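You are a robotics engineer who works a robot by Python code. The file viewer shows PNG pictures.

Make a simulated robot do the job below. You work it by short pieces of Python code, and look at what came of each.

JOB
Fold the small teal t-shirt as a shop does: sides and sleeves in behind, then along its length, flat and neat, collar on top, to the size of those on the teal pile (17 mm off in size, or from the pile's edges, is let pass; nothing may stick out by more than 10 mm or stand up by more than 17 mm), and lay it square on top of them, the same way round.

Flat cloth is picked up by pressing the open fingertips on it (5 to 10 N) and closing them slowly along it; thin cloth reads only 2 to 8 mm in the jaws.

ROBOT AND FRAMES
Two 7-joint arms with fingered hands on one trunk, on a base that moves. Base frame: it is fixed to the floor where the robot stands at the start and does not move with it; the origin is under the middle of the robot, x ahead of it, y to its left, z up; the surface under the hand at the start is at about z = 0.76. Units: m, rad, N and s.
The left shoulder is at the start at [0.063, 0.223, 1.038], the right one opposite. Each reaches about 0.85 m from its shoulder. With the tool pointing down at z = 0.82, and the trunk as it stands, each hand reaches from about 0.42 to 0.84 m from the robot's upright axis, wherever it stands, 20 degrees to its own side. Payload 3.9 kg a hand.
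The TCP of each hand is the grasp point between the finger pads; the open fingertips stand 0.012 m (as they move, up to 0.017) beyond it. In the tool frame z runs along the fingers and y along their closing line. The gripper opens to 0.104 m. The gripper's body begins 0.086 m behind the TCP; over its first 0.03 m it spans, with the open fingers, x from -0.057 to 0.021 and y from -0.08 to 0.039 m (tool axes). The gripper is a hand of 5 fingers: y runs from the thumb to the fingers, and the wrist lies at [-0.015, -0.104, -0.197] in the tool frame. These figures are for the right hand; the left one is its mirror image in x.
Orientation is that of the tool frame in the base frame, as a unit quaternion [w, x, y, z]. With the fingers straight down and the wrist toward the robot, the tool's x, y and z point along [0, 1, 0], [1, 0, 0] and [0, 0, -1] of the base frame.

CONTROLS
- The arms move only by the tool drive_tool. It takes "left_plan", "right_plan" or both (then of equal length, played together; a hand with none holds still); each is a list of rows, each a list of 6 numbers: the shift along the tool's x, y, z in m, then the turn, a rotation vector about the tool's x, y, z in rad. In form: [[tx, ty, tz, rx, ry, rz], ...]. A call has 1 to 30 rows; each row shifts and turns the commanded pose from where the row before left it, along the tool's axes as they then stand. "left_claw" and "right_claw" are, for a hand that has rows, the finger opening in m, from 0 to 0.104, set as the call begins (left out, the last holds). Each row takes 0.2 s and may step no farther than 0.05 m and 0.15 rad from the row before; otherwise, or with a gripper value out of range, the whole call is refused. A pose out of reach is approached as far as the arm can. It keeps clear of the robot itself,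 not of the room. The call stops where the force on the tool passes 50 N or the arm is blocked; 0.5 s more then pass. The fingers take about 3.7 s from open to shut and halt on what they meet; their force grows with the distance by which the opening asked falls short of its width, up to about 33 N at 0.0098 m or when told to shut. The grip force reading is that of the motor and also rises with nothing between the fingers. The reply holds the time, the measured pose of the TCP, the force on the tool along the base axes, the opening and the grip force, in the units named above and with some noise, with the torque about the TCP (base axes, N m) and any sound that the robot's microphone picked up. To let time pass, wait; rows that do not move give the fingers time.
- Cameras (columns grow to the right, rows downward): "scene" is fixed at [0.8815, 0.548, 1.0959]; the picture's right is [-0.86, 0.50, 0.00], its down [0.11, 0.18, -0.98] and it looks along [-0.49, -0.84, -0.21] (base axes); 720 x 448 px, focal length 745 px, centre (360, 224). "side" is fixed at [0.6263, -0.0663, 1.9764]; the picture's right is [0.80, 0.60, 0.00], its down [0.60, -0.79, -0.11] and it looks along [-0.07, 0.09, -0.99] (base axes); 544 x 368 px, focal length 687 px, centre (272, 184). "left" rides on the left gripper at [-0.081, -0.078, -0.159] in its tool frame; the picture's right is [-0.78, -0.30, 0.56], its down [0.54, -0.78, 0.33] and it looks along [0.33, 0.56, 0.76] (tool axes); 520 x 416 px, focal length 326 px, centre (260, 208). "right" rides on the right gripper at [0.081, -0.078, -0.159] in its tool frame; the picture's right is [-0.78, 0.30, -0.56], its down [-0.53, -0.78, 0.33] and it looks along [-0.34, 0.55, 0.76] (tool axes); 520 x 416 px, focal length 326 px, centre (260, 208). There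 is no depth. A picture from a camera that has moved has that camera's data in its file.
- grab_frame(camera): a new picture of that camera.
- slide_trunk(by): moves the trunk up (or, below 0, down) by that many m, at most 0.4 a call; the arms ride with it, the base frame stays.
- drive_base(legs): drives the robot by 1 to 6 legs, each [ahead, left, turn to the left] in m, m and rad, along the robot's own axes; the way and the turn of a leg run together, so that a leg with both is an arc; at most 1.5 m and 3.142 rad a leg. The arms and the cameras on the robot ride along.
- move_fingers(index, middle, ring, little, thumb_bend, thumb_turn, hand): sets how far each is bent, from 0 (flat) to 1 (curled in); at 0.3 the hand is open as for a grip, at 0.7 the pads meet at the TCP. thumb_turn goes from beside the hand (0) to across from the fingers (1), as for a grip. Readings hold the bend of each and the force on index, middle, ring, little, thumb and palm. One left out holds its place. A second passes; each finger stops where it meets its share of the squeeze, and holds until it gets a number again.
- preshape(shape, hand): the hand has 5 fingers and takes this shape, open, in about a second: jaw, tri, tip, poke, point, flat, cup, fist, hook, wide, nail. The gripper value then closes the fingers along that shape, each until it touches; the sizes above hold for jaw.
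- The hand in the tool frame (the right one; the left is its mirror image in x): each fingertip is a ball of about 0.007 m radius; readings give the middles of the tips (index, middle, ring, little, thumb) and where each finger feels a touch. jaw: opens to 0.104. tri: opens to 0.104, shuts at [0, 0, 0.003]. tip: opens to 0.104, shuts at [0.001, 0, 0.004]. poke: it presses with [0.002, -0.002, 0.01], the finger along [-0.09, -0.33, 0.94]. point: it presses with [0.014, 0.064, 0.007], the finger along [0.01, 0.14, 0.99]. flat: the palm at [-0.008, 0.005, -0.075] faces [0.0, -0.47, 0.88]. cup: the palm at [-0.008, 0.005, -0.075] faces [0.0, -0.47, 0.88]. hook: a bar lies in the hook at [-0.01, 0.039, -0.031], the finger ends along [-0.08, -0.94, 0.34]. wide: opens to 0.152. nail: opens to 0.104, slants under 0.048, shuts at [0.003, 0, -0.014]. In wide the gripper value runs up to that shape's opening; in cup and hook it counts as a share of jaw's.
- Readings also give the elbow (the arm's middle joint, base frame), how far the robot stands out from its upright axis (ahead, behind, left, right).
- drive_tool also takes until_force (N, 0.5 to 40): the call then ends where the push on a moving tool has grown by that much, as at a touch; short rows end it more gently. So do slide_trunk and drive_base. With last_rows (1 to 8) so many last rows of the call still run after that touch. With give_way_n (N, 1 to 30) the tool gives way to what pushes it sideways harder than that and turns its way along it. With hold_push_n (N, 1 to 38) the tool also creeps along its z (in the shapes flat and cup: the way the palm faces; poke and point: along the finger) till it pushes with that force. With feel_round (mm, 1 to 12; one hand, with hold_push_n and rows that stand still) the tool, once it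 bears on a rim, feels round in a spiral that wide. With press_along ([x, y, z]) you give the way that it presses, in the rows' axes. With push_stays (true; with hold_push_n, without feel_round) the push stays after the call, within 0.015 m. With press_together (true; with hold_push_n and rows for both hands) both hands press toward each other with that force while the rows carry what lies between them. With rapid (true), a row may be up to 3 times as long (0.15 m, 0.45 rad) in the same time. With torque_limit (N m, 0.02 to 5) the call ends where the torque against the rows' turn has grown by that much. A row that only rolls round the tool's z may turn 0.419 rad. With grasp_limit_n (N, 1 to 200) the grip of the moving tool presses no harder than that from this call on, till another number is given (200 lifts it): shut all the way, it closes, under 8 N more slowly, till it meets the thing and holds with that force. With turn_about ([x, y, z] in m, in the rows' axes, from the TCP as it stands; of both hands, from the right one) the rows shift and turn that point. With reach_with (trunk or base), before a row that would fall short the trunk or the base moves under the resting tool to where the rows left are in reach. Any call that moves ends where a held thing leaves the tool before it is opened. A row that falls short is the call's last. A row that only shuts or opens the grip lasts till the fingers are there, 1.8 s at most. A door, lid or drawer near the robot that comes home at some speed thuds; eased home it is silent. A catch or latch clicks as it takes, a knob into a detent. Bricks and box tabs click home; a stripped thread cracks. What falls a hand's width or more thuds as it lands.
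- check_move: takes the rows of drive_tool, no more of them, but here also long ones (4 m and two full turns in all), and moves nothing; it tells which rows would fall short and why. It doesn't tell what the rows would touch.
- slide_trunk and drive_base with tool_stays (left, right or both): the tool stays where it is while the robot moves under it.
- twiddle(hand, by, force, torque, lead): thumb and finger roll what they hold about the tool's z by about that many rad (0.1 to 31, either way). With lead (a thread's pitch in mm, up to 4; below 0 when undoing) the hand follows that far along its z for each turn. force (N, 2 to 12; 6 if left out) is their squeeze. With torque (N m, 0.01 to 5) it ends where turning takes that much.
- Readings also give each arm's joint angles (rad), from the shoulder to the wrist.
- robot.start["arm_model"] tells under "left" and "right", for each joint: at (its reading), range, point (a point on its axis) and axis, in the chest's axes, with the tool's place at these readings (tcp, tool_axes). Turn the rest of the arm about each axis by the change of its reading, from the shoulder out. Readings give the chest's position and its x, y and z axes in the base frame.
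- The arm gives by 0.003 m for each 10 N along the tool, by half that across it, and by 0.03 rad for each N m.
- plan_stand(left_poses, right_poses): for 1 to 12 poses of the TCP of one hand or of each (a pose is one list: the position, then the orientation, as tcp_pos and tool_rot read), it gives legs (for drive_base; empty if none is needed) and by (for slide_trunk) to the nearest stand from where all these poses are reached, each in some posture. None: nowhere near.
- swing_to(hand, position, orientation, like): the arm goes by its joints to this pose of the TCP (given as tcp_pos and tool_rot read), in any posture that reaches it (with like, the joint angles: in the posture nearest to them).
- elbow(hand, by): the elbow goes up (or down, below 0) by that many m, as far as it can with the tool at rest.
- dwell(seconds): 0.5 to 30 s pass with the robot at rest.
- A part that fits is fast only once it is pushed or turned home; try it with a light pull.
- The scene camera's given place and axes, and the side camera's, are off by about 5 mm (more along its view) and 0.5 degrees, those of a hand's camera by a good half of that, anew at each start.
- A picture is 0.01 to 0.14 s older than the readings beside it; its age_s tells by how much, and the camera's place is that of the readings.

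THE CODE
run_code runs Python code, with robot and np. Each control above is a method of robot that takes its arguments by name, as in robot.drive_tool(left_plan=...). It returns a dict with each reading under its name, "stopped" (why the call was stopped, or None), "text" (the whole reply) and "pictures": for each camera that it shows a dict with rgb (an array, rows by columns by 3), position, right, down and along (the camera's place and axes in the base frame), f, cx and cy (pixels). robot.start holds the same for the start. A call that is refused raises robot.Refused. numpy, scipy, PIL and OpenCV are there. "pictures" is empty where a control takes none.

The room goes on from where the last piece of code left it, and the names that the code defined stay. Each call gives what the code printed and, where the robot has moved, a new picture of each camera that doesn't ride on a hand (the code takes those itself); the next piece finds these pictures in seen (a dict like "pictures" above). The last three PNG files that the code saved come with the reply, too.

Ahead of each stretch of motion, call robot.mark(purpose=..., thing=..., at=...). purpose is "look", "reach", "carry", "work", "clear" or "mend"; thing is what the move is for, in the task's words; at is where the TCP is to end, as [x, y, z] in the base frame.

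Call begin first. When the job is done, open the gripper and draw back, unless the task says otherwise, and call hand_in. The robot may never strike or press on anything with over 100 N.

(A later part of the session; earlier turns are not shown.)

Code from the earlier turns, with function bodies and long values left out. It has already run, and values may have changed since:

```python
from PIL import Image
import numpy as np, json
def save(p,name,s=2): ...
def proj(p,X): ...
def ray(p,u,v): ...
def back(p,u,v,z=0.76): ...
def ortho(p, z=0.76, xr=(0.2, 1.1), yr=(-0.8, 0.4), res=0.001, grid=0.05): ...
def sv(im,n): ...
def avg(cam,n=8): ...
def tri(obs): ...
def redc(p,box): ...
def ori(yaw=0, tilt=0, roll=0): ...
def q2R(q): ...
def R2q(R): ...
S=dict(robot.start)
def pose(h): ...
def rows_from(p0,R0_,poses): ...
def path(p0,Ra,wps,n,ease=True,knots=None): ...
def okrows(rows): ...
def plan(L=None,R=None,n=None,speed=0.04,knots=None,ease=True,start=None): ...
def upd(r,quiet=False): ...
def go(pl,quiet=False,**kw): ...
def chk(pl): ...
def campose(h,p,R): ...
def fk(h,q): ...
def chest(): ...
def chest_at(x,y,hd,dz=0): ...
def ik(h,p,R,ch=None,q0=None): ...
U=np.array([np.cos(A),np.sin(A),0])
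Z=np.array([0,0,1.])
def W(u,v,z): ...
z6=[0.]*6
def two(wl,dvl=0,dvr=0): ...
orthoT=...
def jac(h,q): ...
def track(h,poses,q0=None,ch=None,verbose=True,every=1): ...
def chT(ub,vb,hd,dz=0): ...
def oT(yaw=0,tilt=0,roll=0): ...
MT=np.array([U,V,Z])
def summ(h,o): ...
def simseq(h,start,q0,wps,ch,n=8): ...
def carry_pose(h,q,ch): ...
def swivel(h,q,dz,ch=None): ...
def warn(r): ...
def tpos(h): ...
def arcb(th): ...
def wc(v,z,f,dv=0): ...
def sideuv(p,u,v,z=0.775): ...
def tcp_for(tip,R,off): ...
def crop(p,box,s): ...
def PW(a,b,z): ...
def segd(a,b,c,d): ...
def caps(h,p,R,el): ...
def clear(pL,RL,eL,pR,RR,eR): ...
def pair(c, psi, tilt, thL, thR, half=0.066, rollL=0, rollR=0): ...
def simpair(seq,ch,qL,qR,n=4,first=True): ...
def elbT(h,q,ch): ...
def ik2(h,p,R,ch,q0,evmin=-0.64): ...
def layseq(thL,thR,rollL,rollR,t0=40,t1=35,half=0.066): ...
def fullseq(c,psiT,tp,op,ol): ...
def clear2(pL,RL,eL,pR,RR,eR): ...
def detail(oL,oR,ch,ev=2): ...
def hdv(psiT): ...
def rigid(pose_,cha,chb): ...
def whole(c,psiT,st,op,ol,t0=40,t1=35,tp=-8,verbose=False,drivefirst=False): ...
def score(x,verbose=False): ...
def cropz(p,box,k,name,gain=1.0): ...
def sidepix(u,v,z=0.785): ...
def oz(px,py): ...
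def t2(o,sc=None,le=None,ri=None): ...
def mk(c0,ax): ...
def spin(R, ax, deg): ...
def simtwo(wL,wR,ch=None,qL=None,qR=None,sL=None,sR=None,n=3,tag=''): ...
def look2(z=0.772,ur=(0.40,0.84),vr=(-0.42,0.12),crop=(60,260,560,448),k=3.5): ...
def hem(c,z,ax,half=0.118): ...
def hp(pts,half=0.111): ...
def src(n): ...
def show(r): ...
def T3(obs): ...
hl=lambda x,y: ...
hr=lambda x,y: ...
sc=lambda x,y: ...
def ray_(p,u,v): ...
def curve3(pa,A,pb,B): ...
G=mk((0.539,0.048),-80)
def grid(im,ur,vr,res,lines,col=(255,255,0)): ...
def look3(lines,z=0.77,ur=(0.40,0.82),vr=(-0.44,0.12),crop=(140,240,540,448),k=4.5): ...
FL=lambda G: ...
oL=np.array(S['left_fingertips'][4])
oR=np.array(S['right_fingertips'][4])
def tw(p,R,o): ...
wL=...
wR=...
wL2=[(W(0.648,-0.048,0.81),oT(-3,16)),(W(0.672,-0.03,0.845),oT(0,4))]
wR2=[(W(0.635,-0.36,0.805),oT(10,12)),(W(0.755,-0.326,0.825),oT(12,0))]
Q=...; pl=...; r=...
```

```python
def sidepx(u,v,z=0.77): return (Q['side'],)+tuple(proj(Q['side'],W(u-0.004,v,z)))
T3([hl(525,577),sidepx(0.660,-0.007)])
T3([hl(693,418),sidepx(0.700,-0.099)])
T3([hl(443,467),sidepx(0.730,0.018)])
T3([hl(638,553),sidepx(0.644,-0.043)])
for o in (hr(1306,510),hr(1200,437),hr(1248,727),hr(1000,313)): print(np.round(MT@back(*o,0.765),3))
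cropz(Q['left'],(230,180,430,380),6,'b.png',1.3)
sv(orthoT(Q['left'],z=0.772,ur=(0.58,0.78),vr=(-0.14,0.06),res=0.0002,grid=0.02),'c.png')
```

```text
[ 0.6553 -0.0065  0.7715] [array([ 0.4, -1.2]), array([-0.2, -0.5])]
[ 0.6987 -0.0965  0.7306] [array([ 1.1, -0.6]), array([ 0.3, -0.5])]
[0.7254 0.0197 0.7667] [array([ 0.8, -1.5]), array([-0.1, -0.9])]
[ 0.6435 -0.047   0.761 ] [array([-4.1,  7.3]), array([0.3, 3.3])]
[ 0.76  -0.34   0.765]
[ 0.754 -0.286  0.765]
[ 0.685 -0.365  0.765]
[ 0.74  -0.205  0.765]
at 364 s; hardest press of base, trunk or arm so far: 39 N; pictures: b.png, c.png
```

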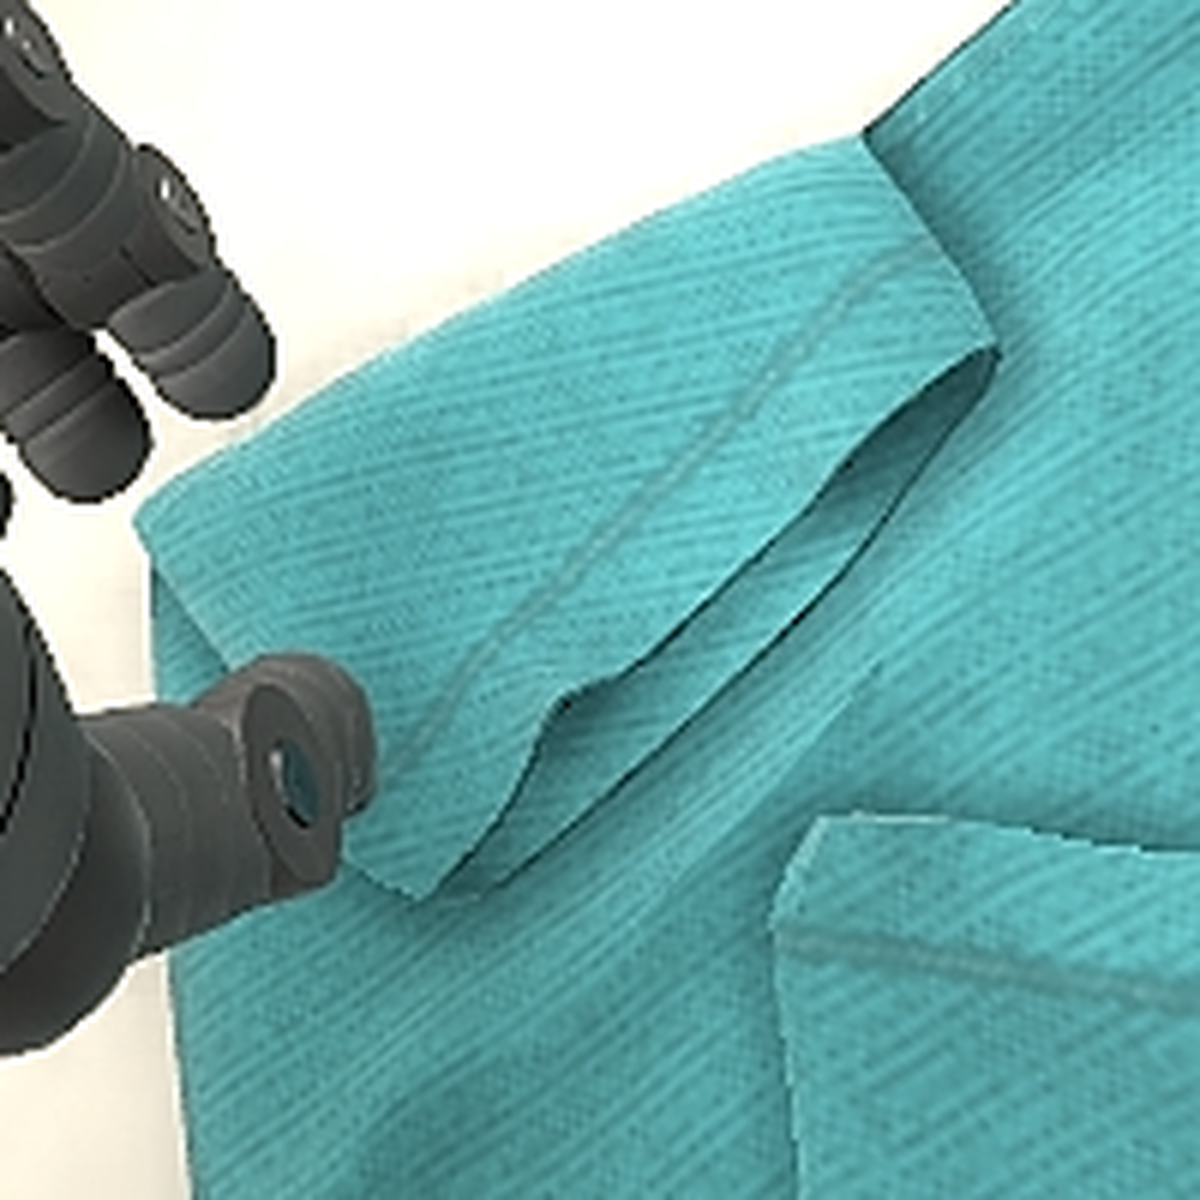

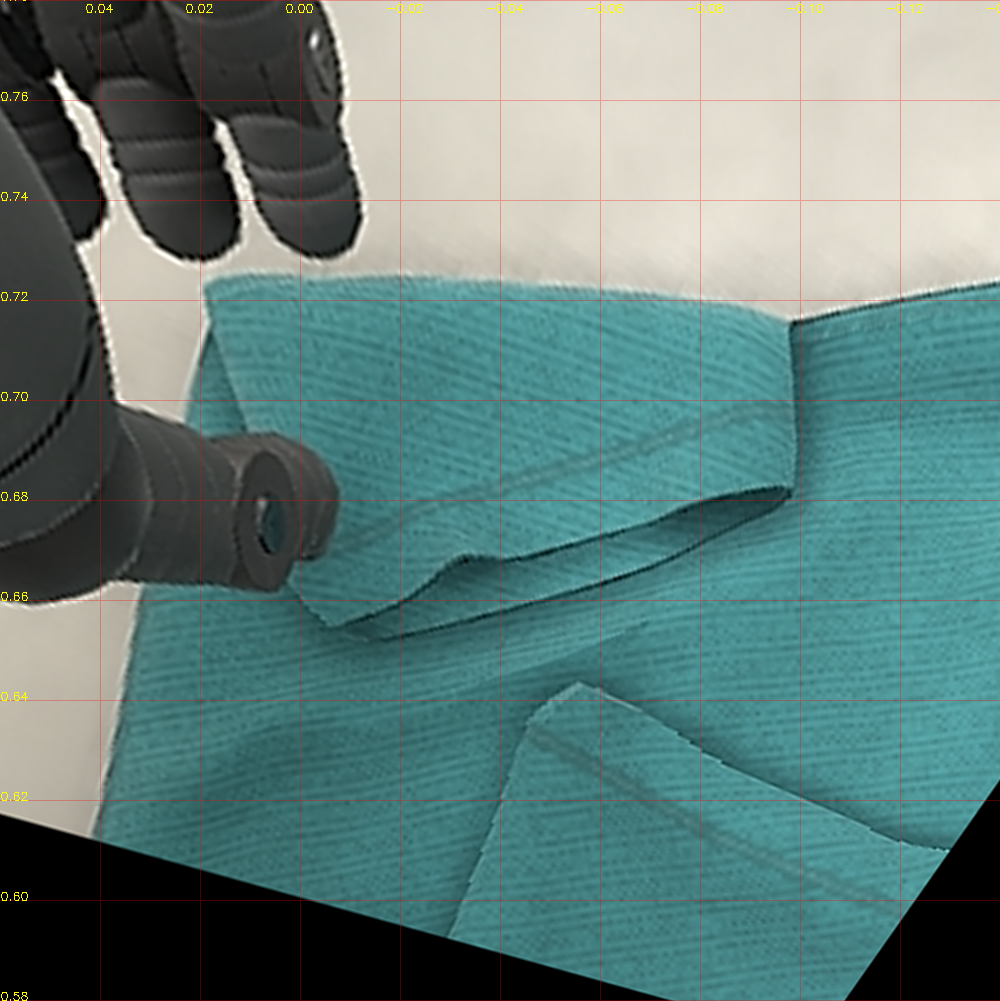

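```python
oL=np.array(S['left_fingertips'][4])
RLs=oT(10,24)
wL=[tw(W(0.640,-0.027,0.80),oT(8,18),oL),tw(W(0.641,-0.027,0.7730),RLs,oL)]
RRg=oT(12,0); gR=W(0.746,-0.322,0.7775)
wR=[(gR+0.024*Z+0.003*U,RRg),(gR,RRg)]
wS=[tw(W(0.666,-0.021,0.7722),RLs,oL)]
_=simtwo(wL+wS,wR+[wR[-1]])
pl=plan(L=wL,R=wR,speed=0.014,knots=[0,0.55,1]); r=chk(pl)
if 'every row' in r['text']:
    r=go(pl,right_claw=0.03)
    r=go({'right_plan':[z6]*5},hold_push_n=6.5)
    q1=avg('left',3)
    r=go(plan(L=wS,n=5))
    pL,RL=pose('left'); print([np.round(MT@(pL+RL.apply(t)),4) for t in S['left_fingertips']])
    q2=avg('left',4)
    Image.fromarray(np.hstack([np.clip(q['rgb'][170:380,190:400]*1.3,0,255).astype(np.uint8) for q in (q1,q2)])).resize((1890,945),Image.LANCZOS).save('c.png')
    cropz(avg('right',4),(80,150,340,380),4.5,'b.png',1.3)
```

```text
cl 0.112 cam cam at 8 
     l err 0.000 minmargin j4 0.45 q4min 1.96 elb zmin 1.000 (u 0.45) v[0.25,0.27] [ 1.6  0.6 -1.8  2.   0.3 -1.5  1.8] 
     r err 0.000 minmargin j3 0.65 q4min 1.49 elb zmin 1.058 (u 0.43) v[-0.55,-0.55] [ 1.8  0.7 -1.9  1.5  1.2 -0.8  0.9]
every row is in reach
left fingertips at the last pose, as now bent (base frame): [[0.677, 0.055, 0.788], [0.672, 0.071, 0.788], [0.665, 0.087, 0.792], [0.659, 0.1, 0.804], [0.64, 0.05, 0.773]]
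right fingertips at the last pose, as now bent (base frame): [[0.8, -0.215, 0.774], [0.805, -0.231, 0.774], [0.811, -0.246, 0.778], [0.818, -0.261, 0.79], [0.755, -0.237, 0.775]]
t 366.9 stopped None
L T[ 0.6587 -0.0251  0.784 ] F[-0.2  0.9 -0.1] gap 0.0245 grip 0.0 elbowT [0.44 0.25 1.  ]
R T[ 0.7455 -0.3227  0.7776] F[0.3 0.2 0.8] gap 0.0318 grip 0.1 elbowT [ 0.43 -0.56  1.06]
t 368.2 stopped None
L T[ 0.6583 -0.0248  0.7841] F[-0.4  0.9  0. ] gap 0.0245 grip 0.1 elbowT [0.44 0.25 1.  ]
R T[ 0.7459 -0.3219  0.7728] F[ 0.1 -0.2  7.2] gap 0.0318 grip 0.1 elbowT [ 0.43 -0.55  1.05]
t 369.7 stopped None
L T[ 0.6843 -0.0189  0.7839] F[-0.2  0.7 -0.2] gap 0.0245 grip 0.0 elbowT [0.45 0.25 1.  ]
R T[ 0.7463 -0.3216  0.7731] F[-0.6 -0.6  7.2] gap 0.0304 grip 0.1 elbowT [ 0.43 -0.55  1.05]
[array([ 0.7046, -0.0217,  0.7883]), array([ 0.7015, -0.0044,  0.7886]), array([0.6962, 0.0121, 0.7919]), array([0.6925, 0.0252, 0.8039]), array([ 0.6665, -0.0215,  0.773 ])]
at 370 s; hardest press of base, trunk or arm so far: 39 N; pictures: scene, side, c.png, b.png
```

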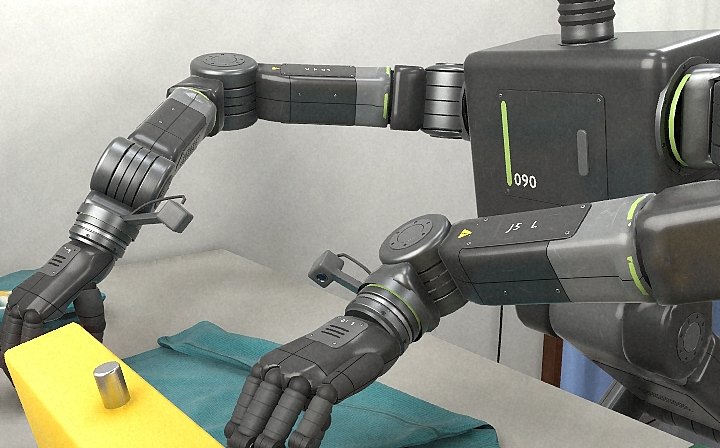

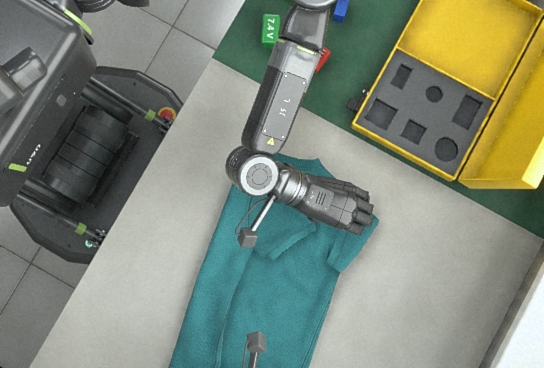

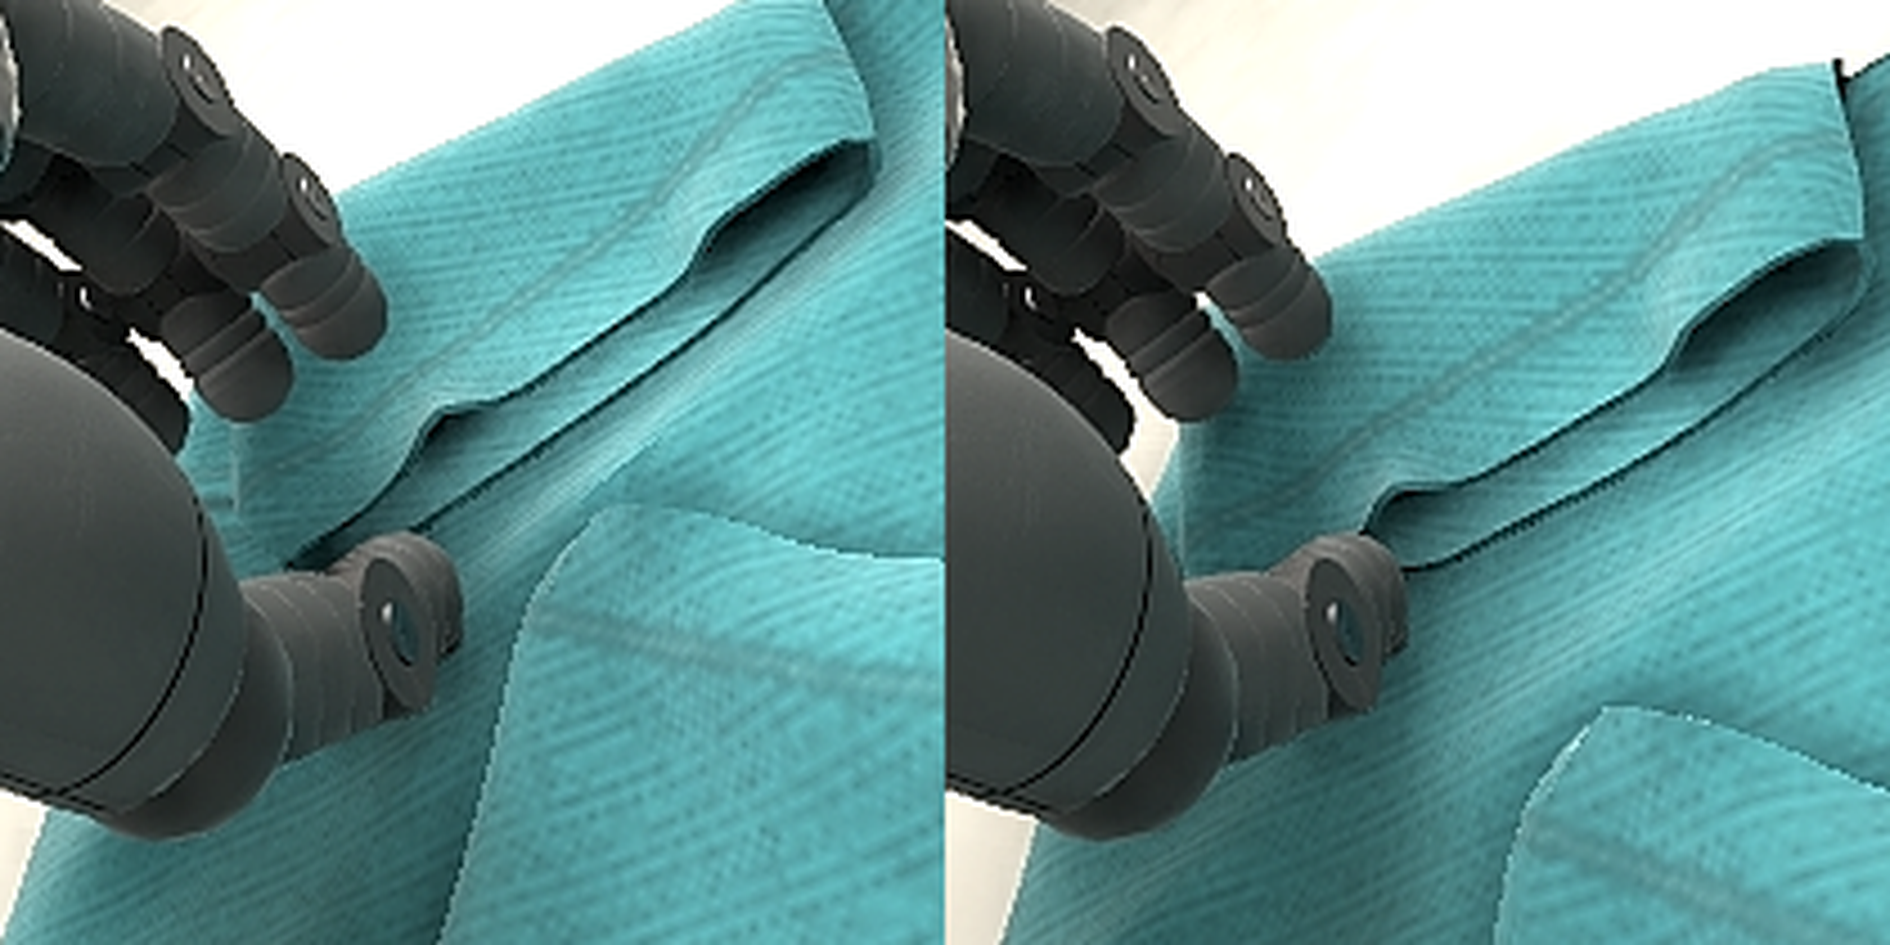

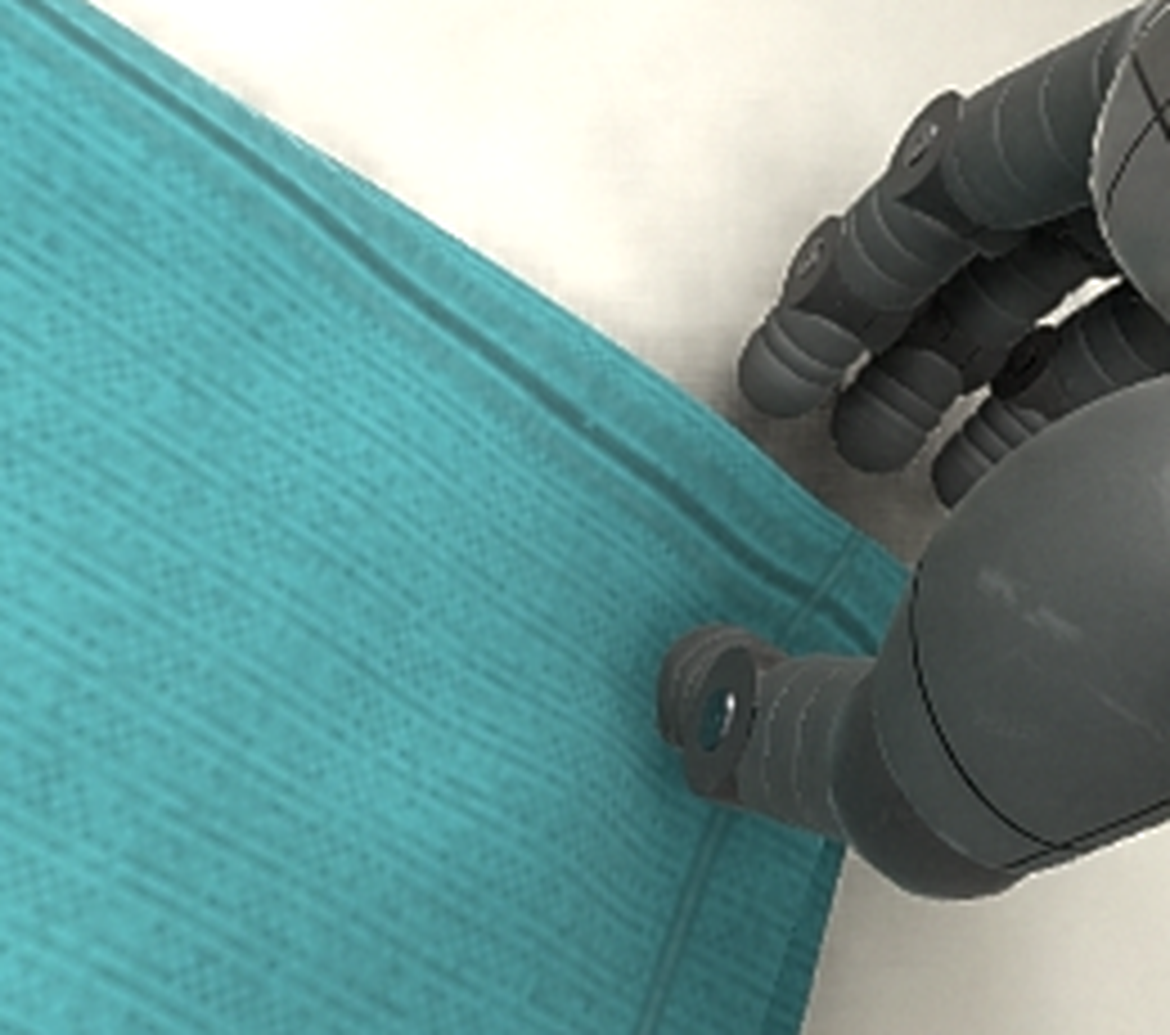

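```python
r=go({'right_plan':[z6]*8},hold_push_n=6.5,right_claw=0.0,grasp_limit_n=16); print(S['right_fingertips'])
pL,RL=pose('left')
r=go(plan(L=[(W(0.683,-0.019,0.7795),oT(10,14)),(W(0.681,-0.019,0.7785),oT(10,10))],n=4,ease=False),left_claw=0.013)
pL,RL=pose('left'); print([np.round(MT@(pL+RL.apply(t)),4) for t in S['left_fingertips']])
cropz(avg('left',4),(190,150,420,380),5,'c.png',1.3)
cropz(avg('right',4),(80,150,340,380),4,'b.png',1.3)
```

```text
t 373.1 stopped None
L T[ 0.6839 -0.0186  0.7838] F[-0.1  0.4 -0.2] gap 0.0245 grip 0.0 elbowT [0.44 0.25 1.  ]
R T[ 0.7456 -0.322   0.7731] F[-0.5 -0.4  6.3] gap 0.0000 grip 16.0 elbowT [ 0.43 -0.56  1.05]
[[0.0074, 0.0067, 0.0052], [-0.012, 0.0023, 0.0055], [-0.0276, -0.0004, 0.0], [-0.0428, 0.0011, -0.0129], [0.0016, -0.0064, 0.0029]]
t 374.4 stopped None
L T[ 0.6818 -0.019   0.7783] F[-0.4  0.4 -0.1] gap 0.0095 grip 3.9 elbowT [0.45 0.25 1.02]
R T[ 0.7457 -0.322   0.7731] F[-0.2 -0.5  6.3] gap 0.0000 grip 16.0 elbowT [ 0.43 -0.56  1.05]
[array([ 0.6929, -0.0233,  0.7773]), array([ 0.6899, -0.0058,  0.7769]), array([0.6851, 0.0093, 0.7788]), array([0.6821, 0.0248, 0.7923]), array([ 0.6785, -0.0206,  0.778 ])]
at 375 s; hardest press of base, trunk or arm so far: 39 N; pictures: scene, side, c.png, b.png
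```

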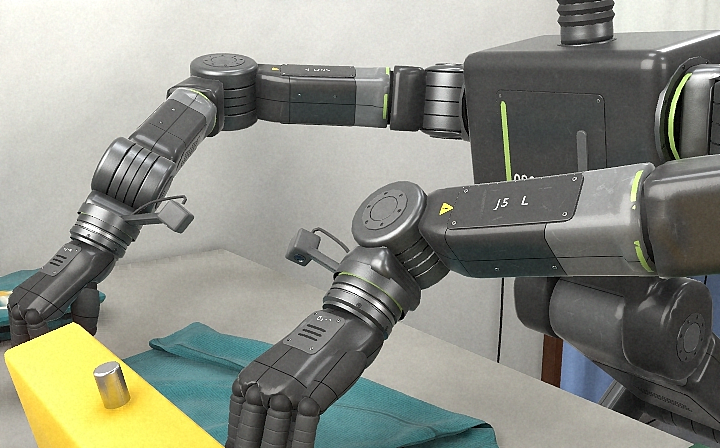

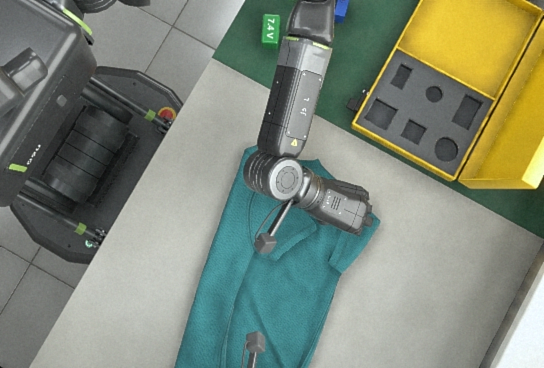

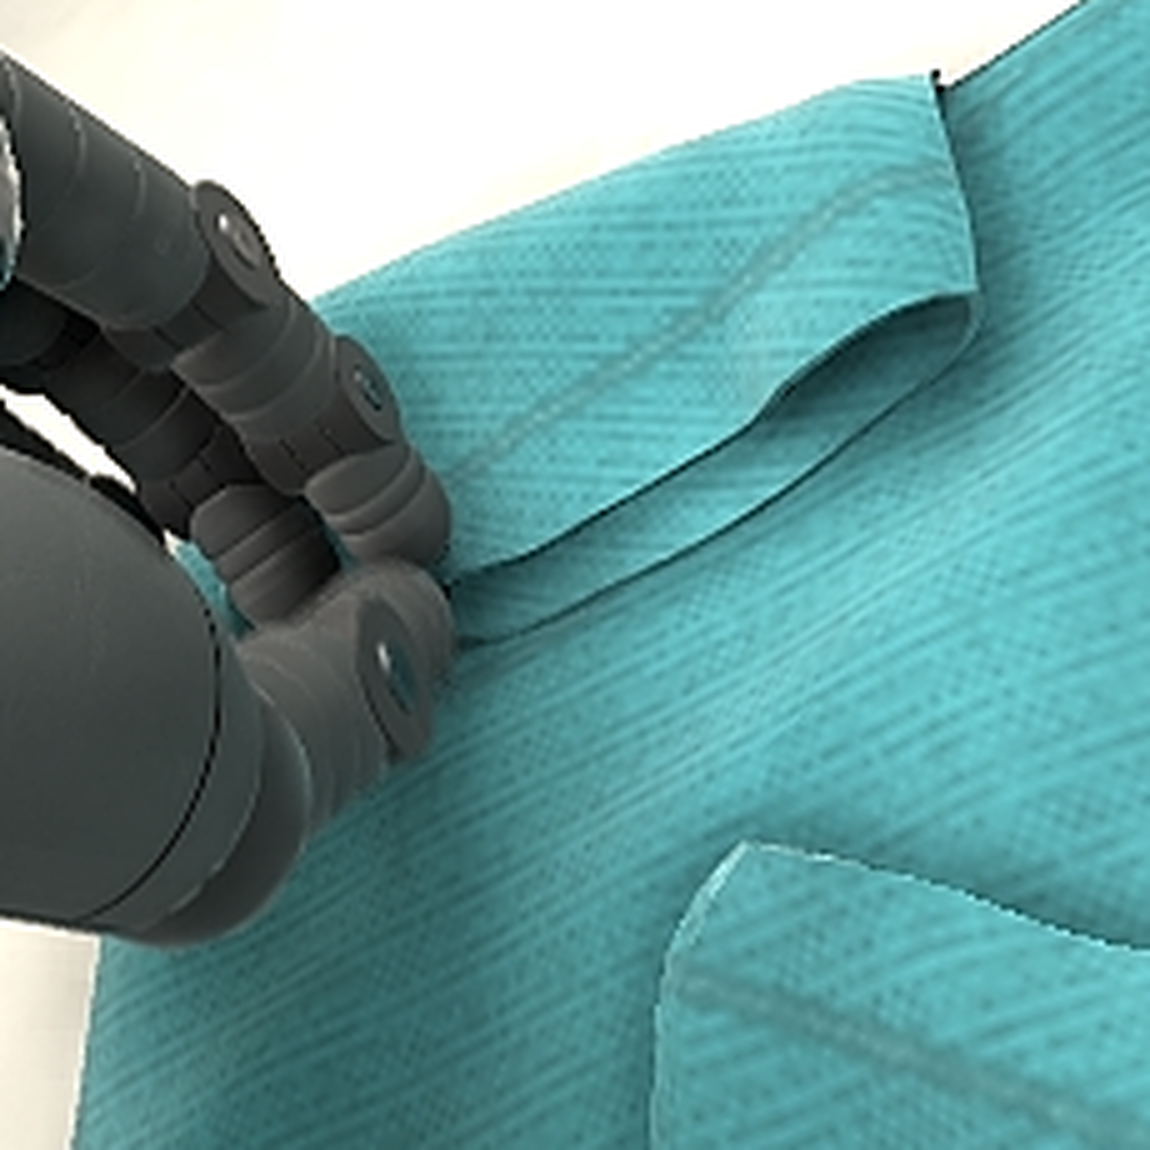

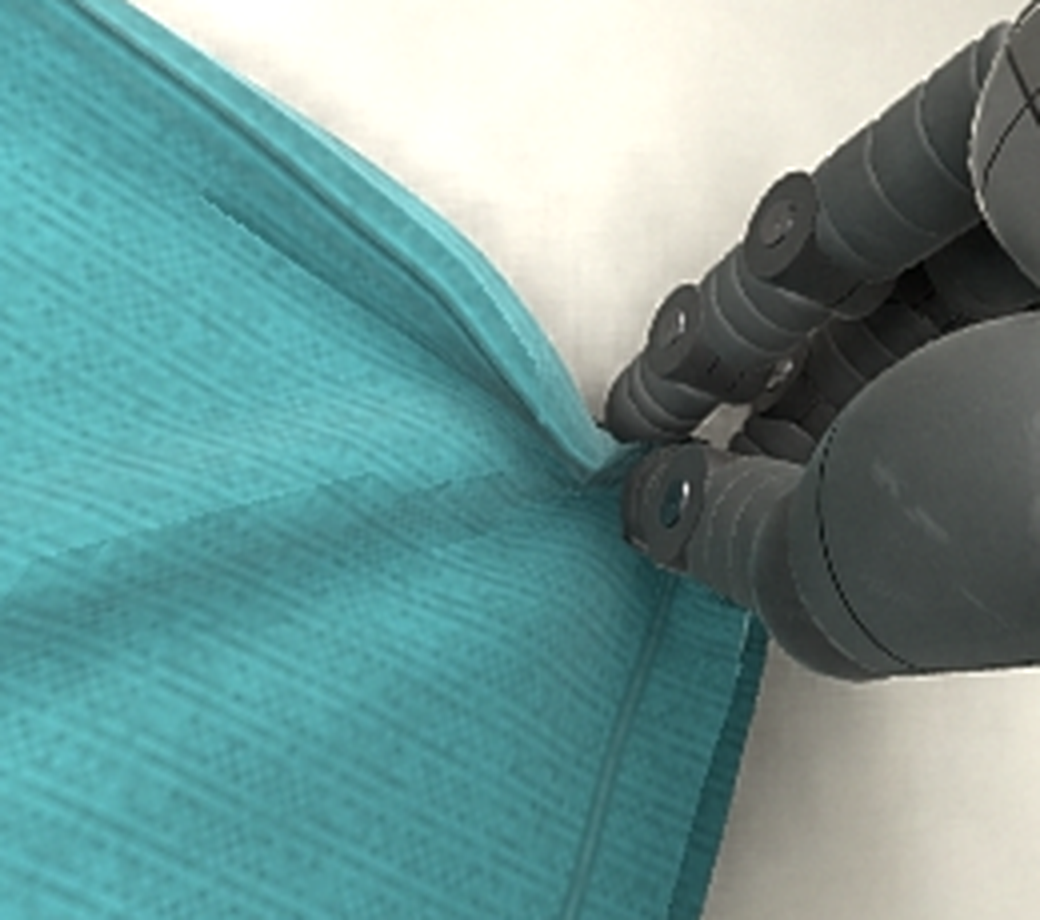

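```python
robot.mark(purpose='mend',thing='far sleeve corner of the teal t-shirt: pinch missed',at=list(map(float,W(0.683,-0.018,0.775))))
RLg=oT(12,5)
r=go(plan(L=[(W(0.681,-0.019,0.783),oT(11,7)),(W(0.682,-0.019,0.782),RLg)],n=5,knots=[0,0.4,1],ease=False),left_claw=0.037)
q1=avg('left',3)
sv(orthoT(q1,z=0.770,ur=(0.60,0.78),vr=(-0.12,0.06),res=0.0002,grid=0.02),'c.png')
pL,RL=pose('left'); print([np.round(MT@(pL+RL.apply(t)),4) for t in S['left_fingertips']])
```

```text
t 376.4 stopped None
L T[ 0.6815 -0.0193  0.7823] F[-0.1  0.5 -0.3] gap 0.0343 grip 0.2 elbowT [0.45 0.25 1.02]
R T[ 0.7457 -0.322   0.7731] F[-0.2 -0.3  6. ] gap 0.0000 grip 16.1 elbowT [ 0.43 -0.56  1.05]
[array([ 0.7072, -0.02  ,  0.7812]), array([ 0.7043, -0.0029,  0.7804]), array([0.7015, 0.0133, 0.7842]), array([0.6985, 0.0271, 0.7972]), array([ 0.6567, -0.0251,  0.7774])]
at 376 s; hardest press of base, trunk or arm so far: 39 N; pictures: scene, side, c.png
```

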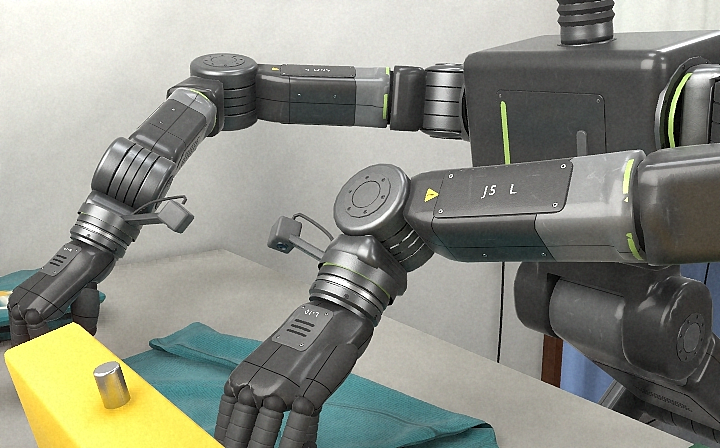

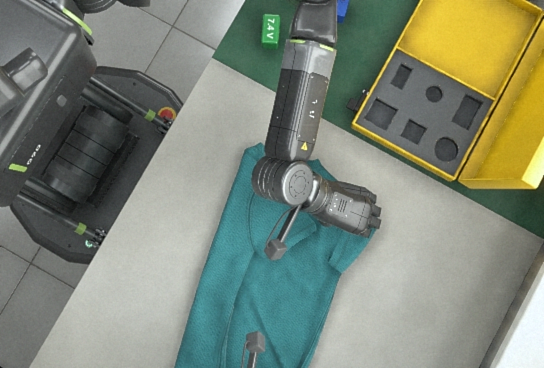

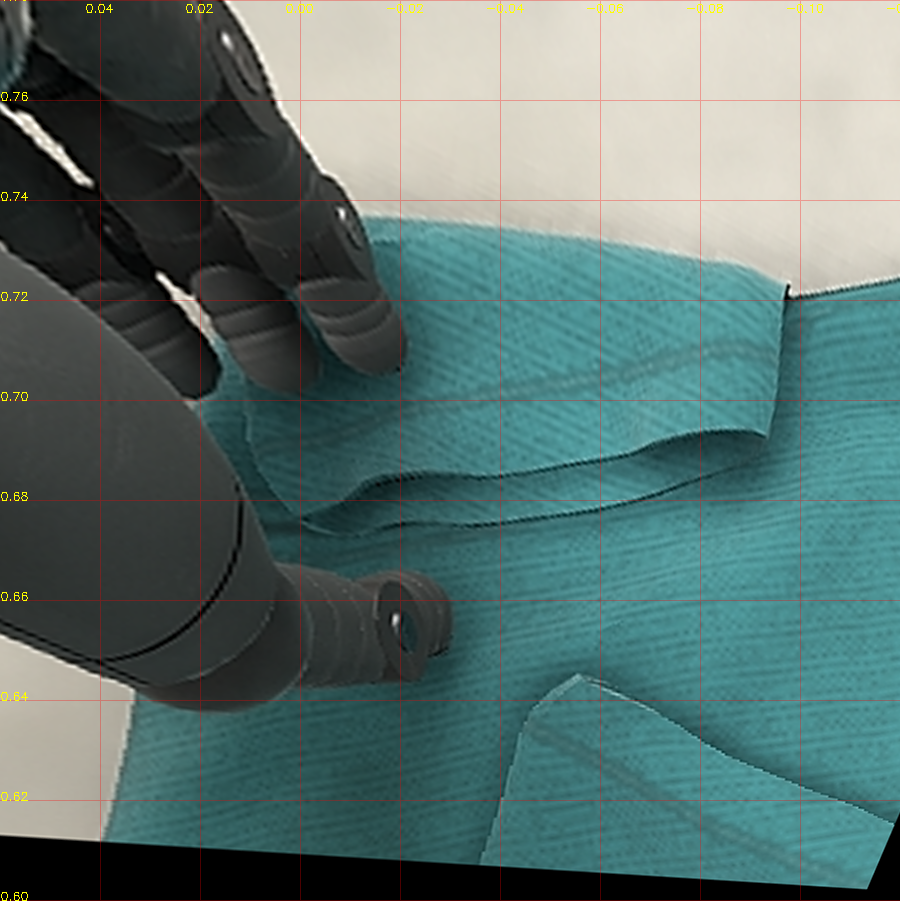

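```python
r=go(plan(L=[(W(0.690,-0.012,0.7765),RLg)],n=3))
r=go({'left_plan':[z6]*4},hold_push_n=3.5)
pL,RL=pose('left'); print([np.round(MT@(pL+RL.apply(t)),4) for t in S['left_fingertips']])
q1=avg('left',3)
r=go({'left_plan':[z6]*4},left_claw=0.017)
pL,RL=pose('left'); print([np.round(MT@(pL+RL.apply(t)),4) for t in S['left_fingertips']])
q2=avg('left',4)
Image.fromarray(np.hstack([np.clip(q['rgb'][170:380,190:400]*1.3,0,255).astype(np.uint8) for q in (q1,q2)])).resize((1890,945),Image.LANCZOS).save('c.png')
```

```text
t 377.4 stopped None
L T[ 0.6899 -0.0121  0.7765] F[-0.6  0.2  0.5] gap 0.0343 grip 0.1 elbowT [0.45 0.25 1.02]
R T[ 0.7456 -0.322   0.7731] F[-0.6  0.1  6. ] gap 0.0000 grip 16.1 elbowT [ 0.43 -0.56  1.05]
t 378.8 stopped None
L T[ 0.6902 -0.0124  0.7758] F[-1.1 -0.1  5.1] gap 0.0360 grip 0.0 elbowT [0.45 0.25 1.02]
R T[ 0.7455 -0.3221  0.7731] F[-0.3  0.2  5.8] gap 0.0000 grip 16.4 elbowT [ 0.43 -0.56  1.05]
[array([ 0.7159, -0.0132,  0.7746]), array([0.713 , 0.0039, 0.7737]), array([0.7103, 0.0202, 0.7776]), array([0.7074, 0.034 , 0.7905]), array([ 0.6638, -0.0184,  0.7707])]
t 380.6 stopped None
L T[ 0.6904 -0.0117  0.7745] F[0.1 0.4 2.4] gap 0.0101 grip 1.0 elbowT [0.45 0.25 1.02]
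R T[ 0.7456 -0.322   0.7731] F[-0.5  0.   5.8] gap 0.0000 grip 16.0 elbowT [ 0.43 -0.56  1.05]
[array([ 0.7009, -0.0153,  0.7725]), array([0.6992, 0.0017, 0.7725]), array([0.6917, 0.0173, 0.7741]), array([0.6888, 0.0316, 0.7873]), array([ 0.6798, -0.0135,  0.7717])]
at 381 s; hardest press of base, trunk or arm so far: 39 N; pictures: scene, side, c.png
```

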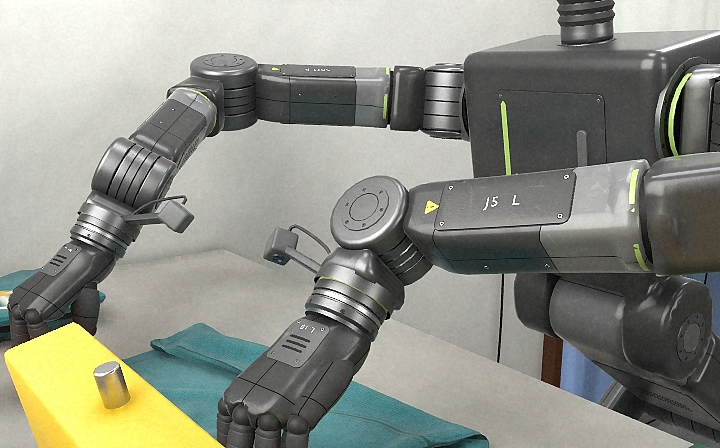

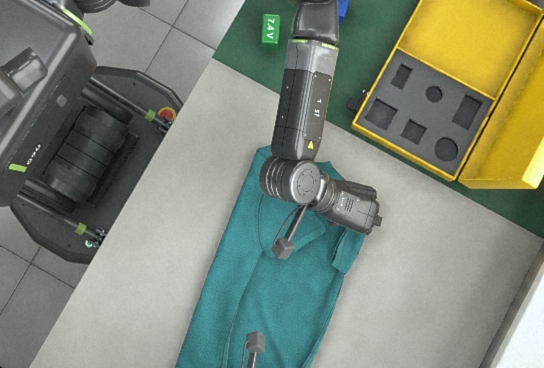

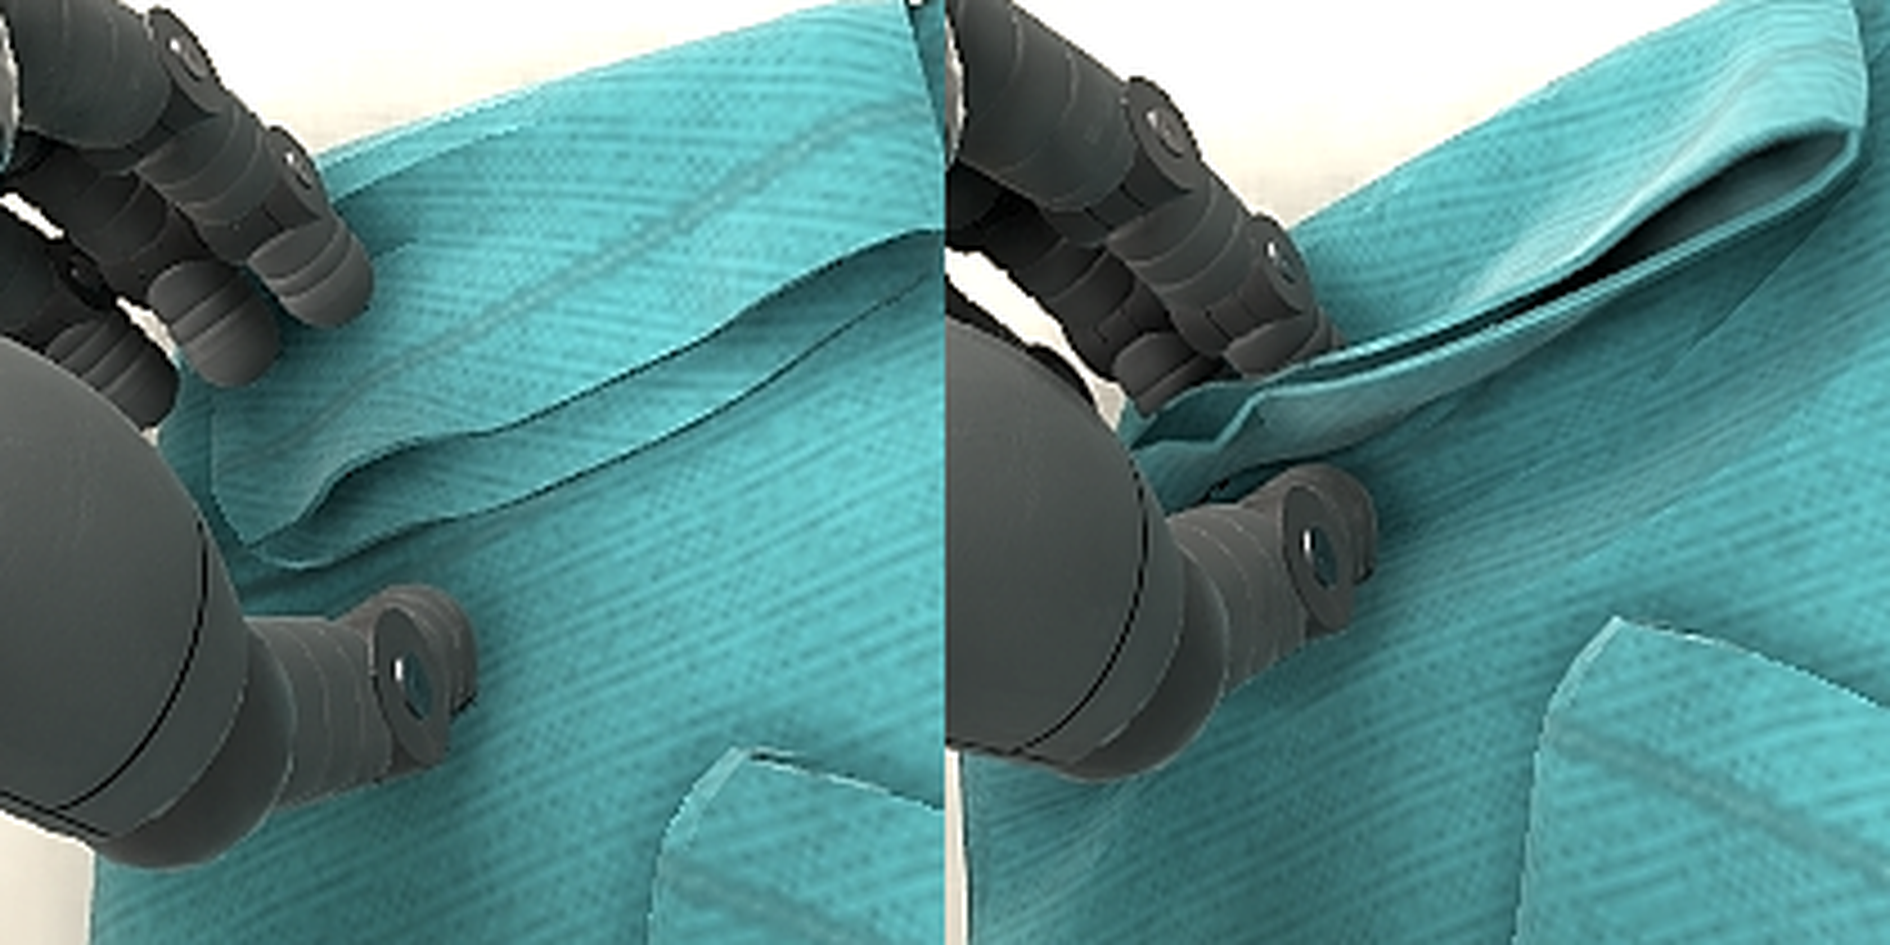

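```python
pL,RL=pose('left')
r=go(plan(L=[(pL+0.015*Z,RL)],n=5,ease=False),left_claw=0.021)
pL,RL=pose('left'); print([np.round(MT@(pL+RL.apply(t)),4) for t in S['left_fingertips']])
q2=avg('left',5); cropz(q2,(190,150,420,380),5,'c.png',1.3)
```

```text
t 382.1 stopped None
L T[ 0.6907 -0.0119  0.7888] F[-0.1  0.4 -0.5] gap 0.0206 grip 0.1 elbowT [0.45 0.25 1.02]
R T[ 0.7456 -0.322   0.7731] F[-0.4 -0.1  5.9] gap 0.0000 grip 15.9 elbowT [ 0.43 -0.56  1.05]
[array([ 0.7097, -0.0139,  0.7869]), array([0.7064, 0.0025, 0.7858]), array([0.7032, 0.0194, 0.7907]), array([0.6996, 0.0344, 0.8019]), array([ 0.6724, -0.0169,  0.7838])]
at 382 s; hardest press of base, trunk or arm so far: 39 N; pictures: scene, side, c.png
```

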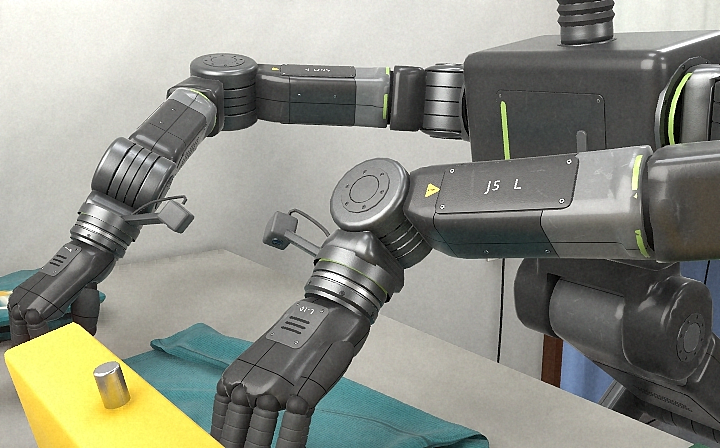

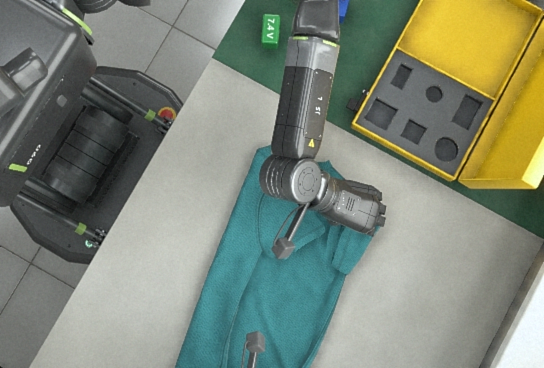

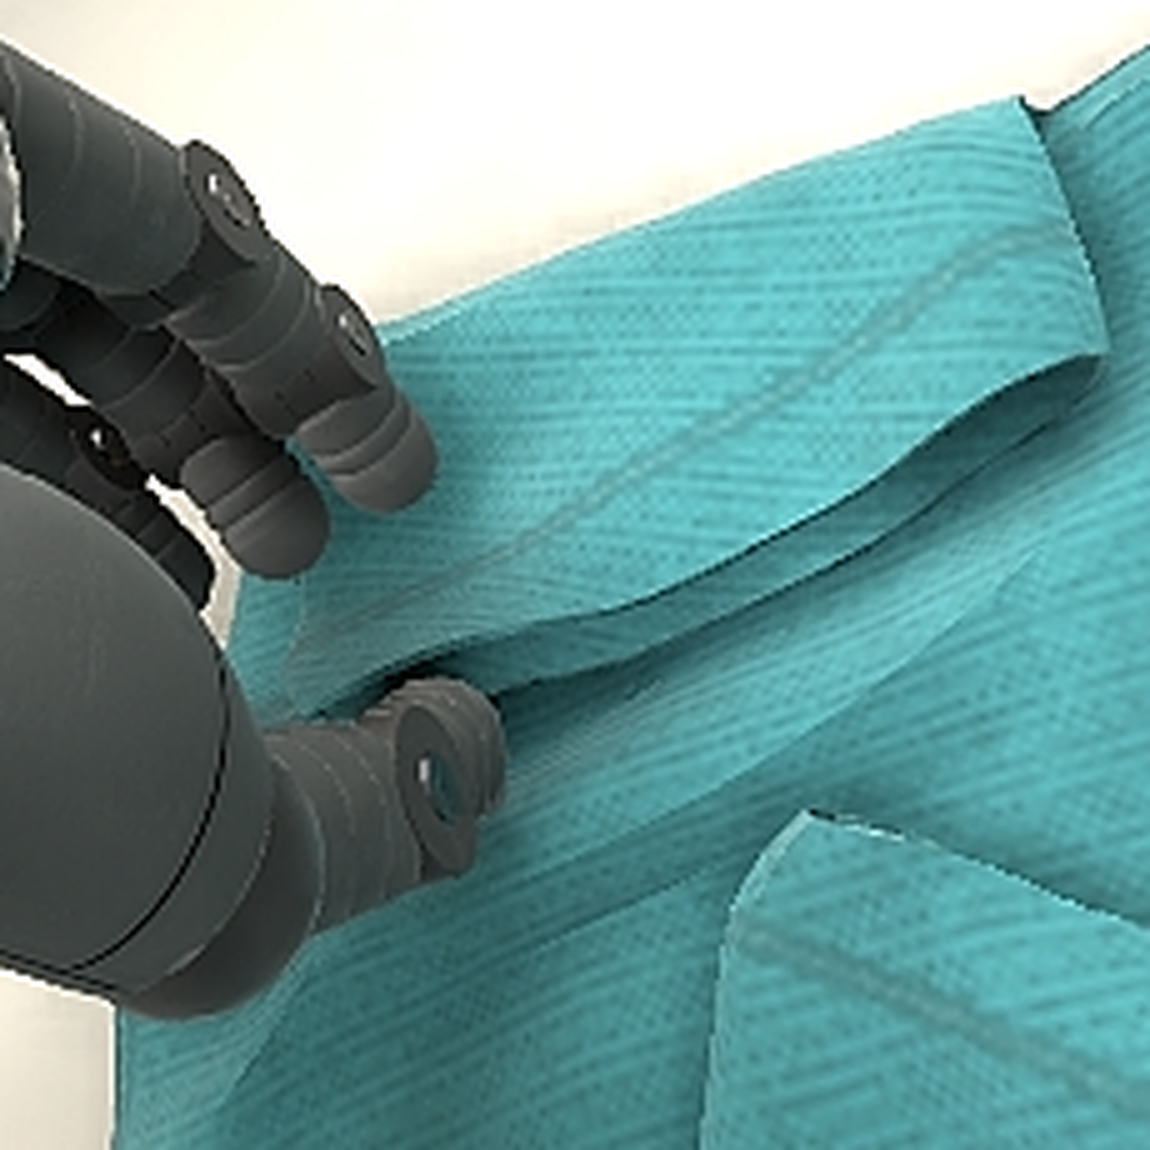

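```python
for z in (0.77,0.777,0.784): print(z,[np.round(MT@back(q2,190+x/5,150+y/5,z),3) for x,y in ((505,697),(440,650),(310,718))])
pL,RL=pose('left')
r=go(plan(L=[(pL-0.0085*Z-0.001*U,oT(12,9))],n=3,ease=False))
pL,RL=pose('left'); print([np.round(MT@(pL+RL.apply(t)),4) for t in S['left_fingertips']])
q3=avg('left',5); cropz(q3,(190,150,420,380),5,'c.png',1.3)
```

```text
0.77 [array([ 0.681, -0.019,  0.77 ]), array([ 0.689, -0.01 ,  0.77 ]), array([0.685, 0.01 , 0.77 ])]
0.777 [array([ 0.678, -0.022,  0.777]), array([ 0.686, -0.014,  0.777]), array([0.683, 0.005, 0.777])]
0.784 [array([ 0.676, -0.026,  0.784]), array([ 0.683, -0.019,  0.784]), array([0.68 , 0.   , 0.784])]
t 383.2 stopped None
L T[ 0.6894 -0.0111  0.78  ] F[-0.3  0.2 -0.1] gap 0.0206 grip 0.1 elbowT [0.44 0.25 1.02]
R T[ 0.7456 -0.322   0.7731] F[-0.7  0.1  6.1] gap 0.0000 grip 16.0 elbowT [ 0.43 -0.56  1.05]
[array([ 0.7084, -0.0133,  0.7793]), array([0.7053, 0.0032, 0.7782]), array([0.702 , 0.02  , 0.7832]), array([0.6978, 0.0349, 0.7943]), array([ 0.6714, -0.0159,  0.7738])]
at 383 s; hardest press of base, trunk or arm so far: 39 N; pictures: scene, side, c.png
```

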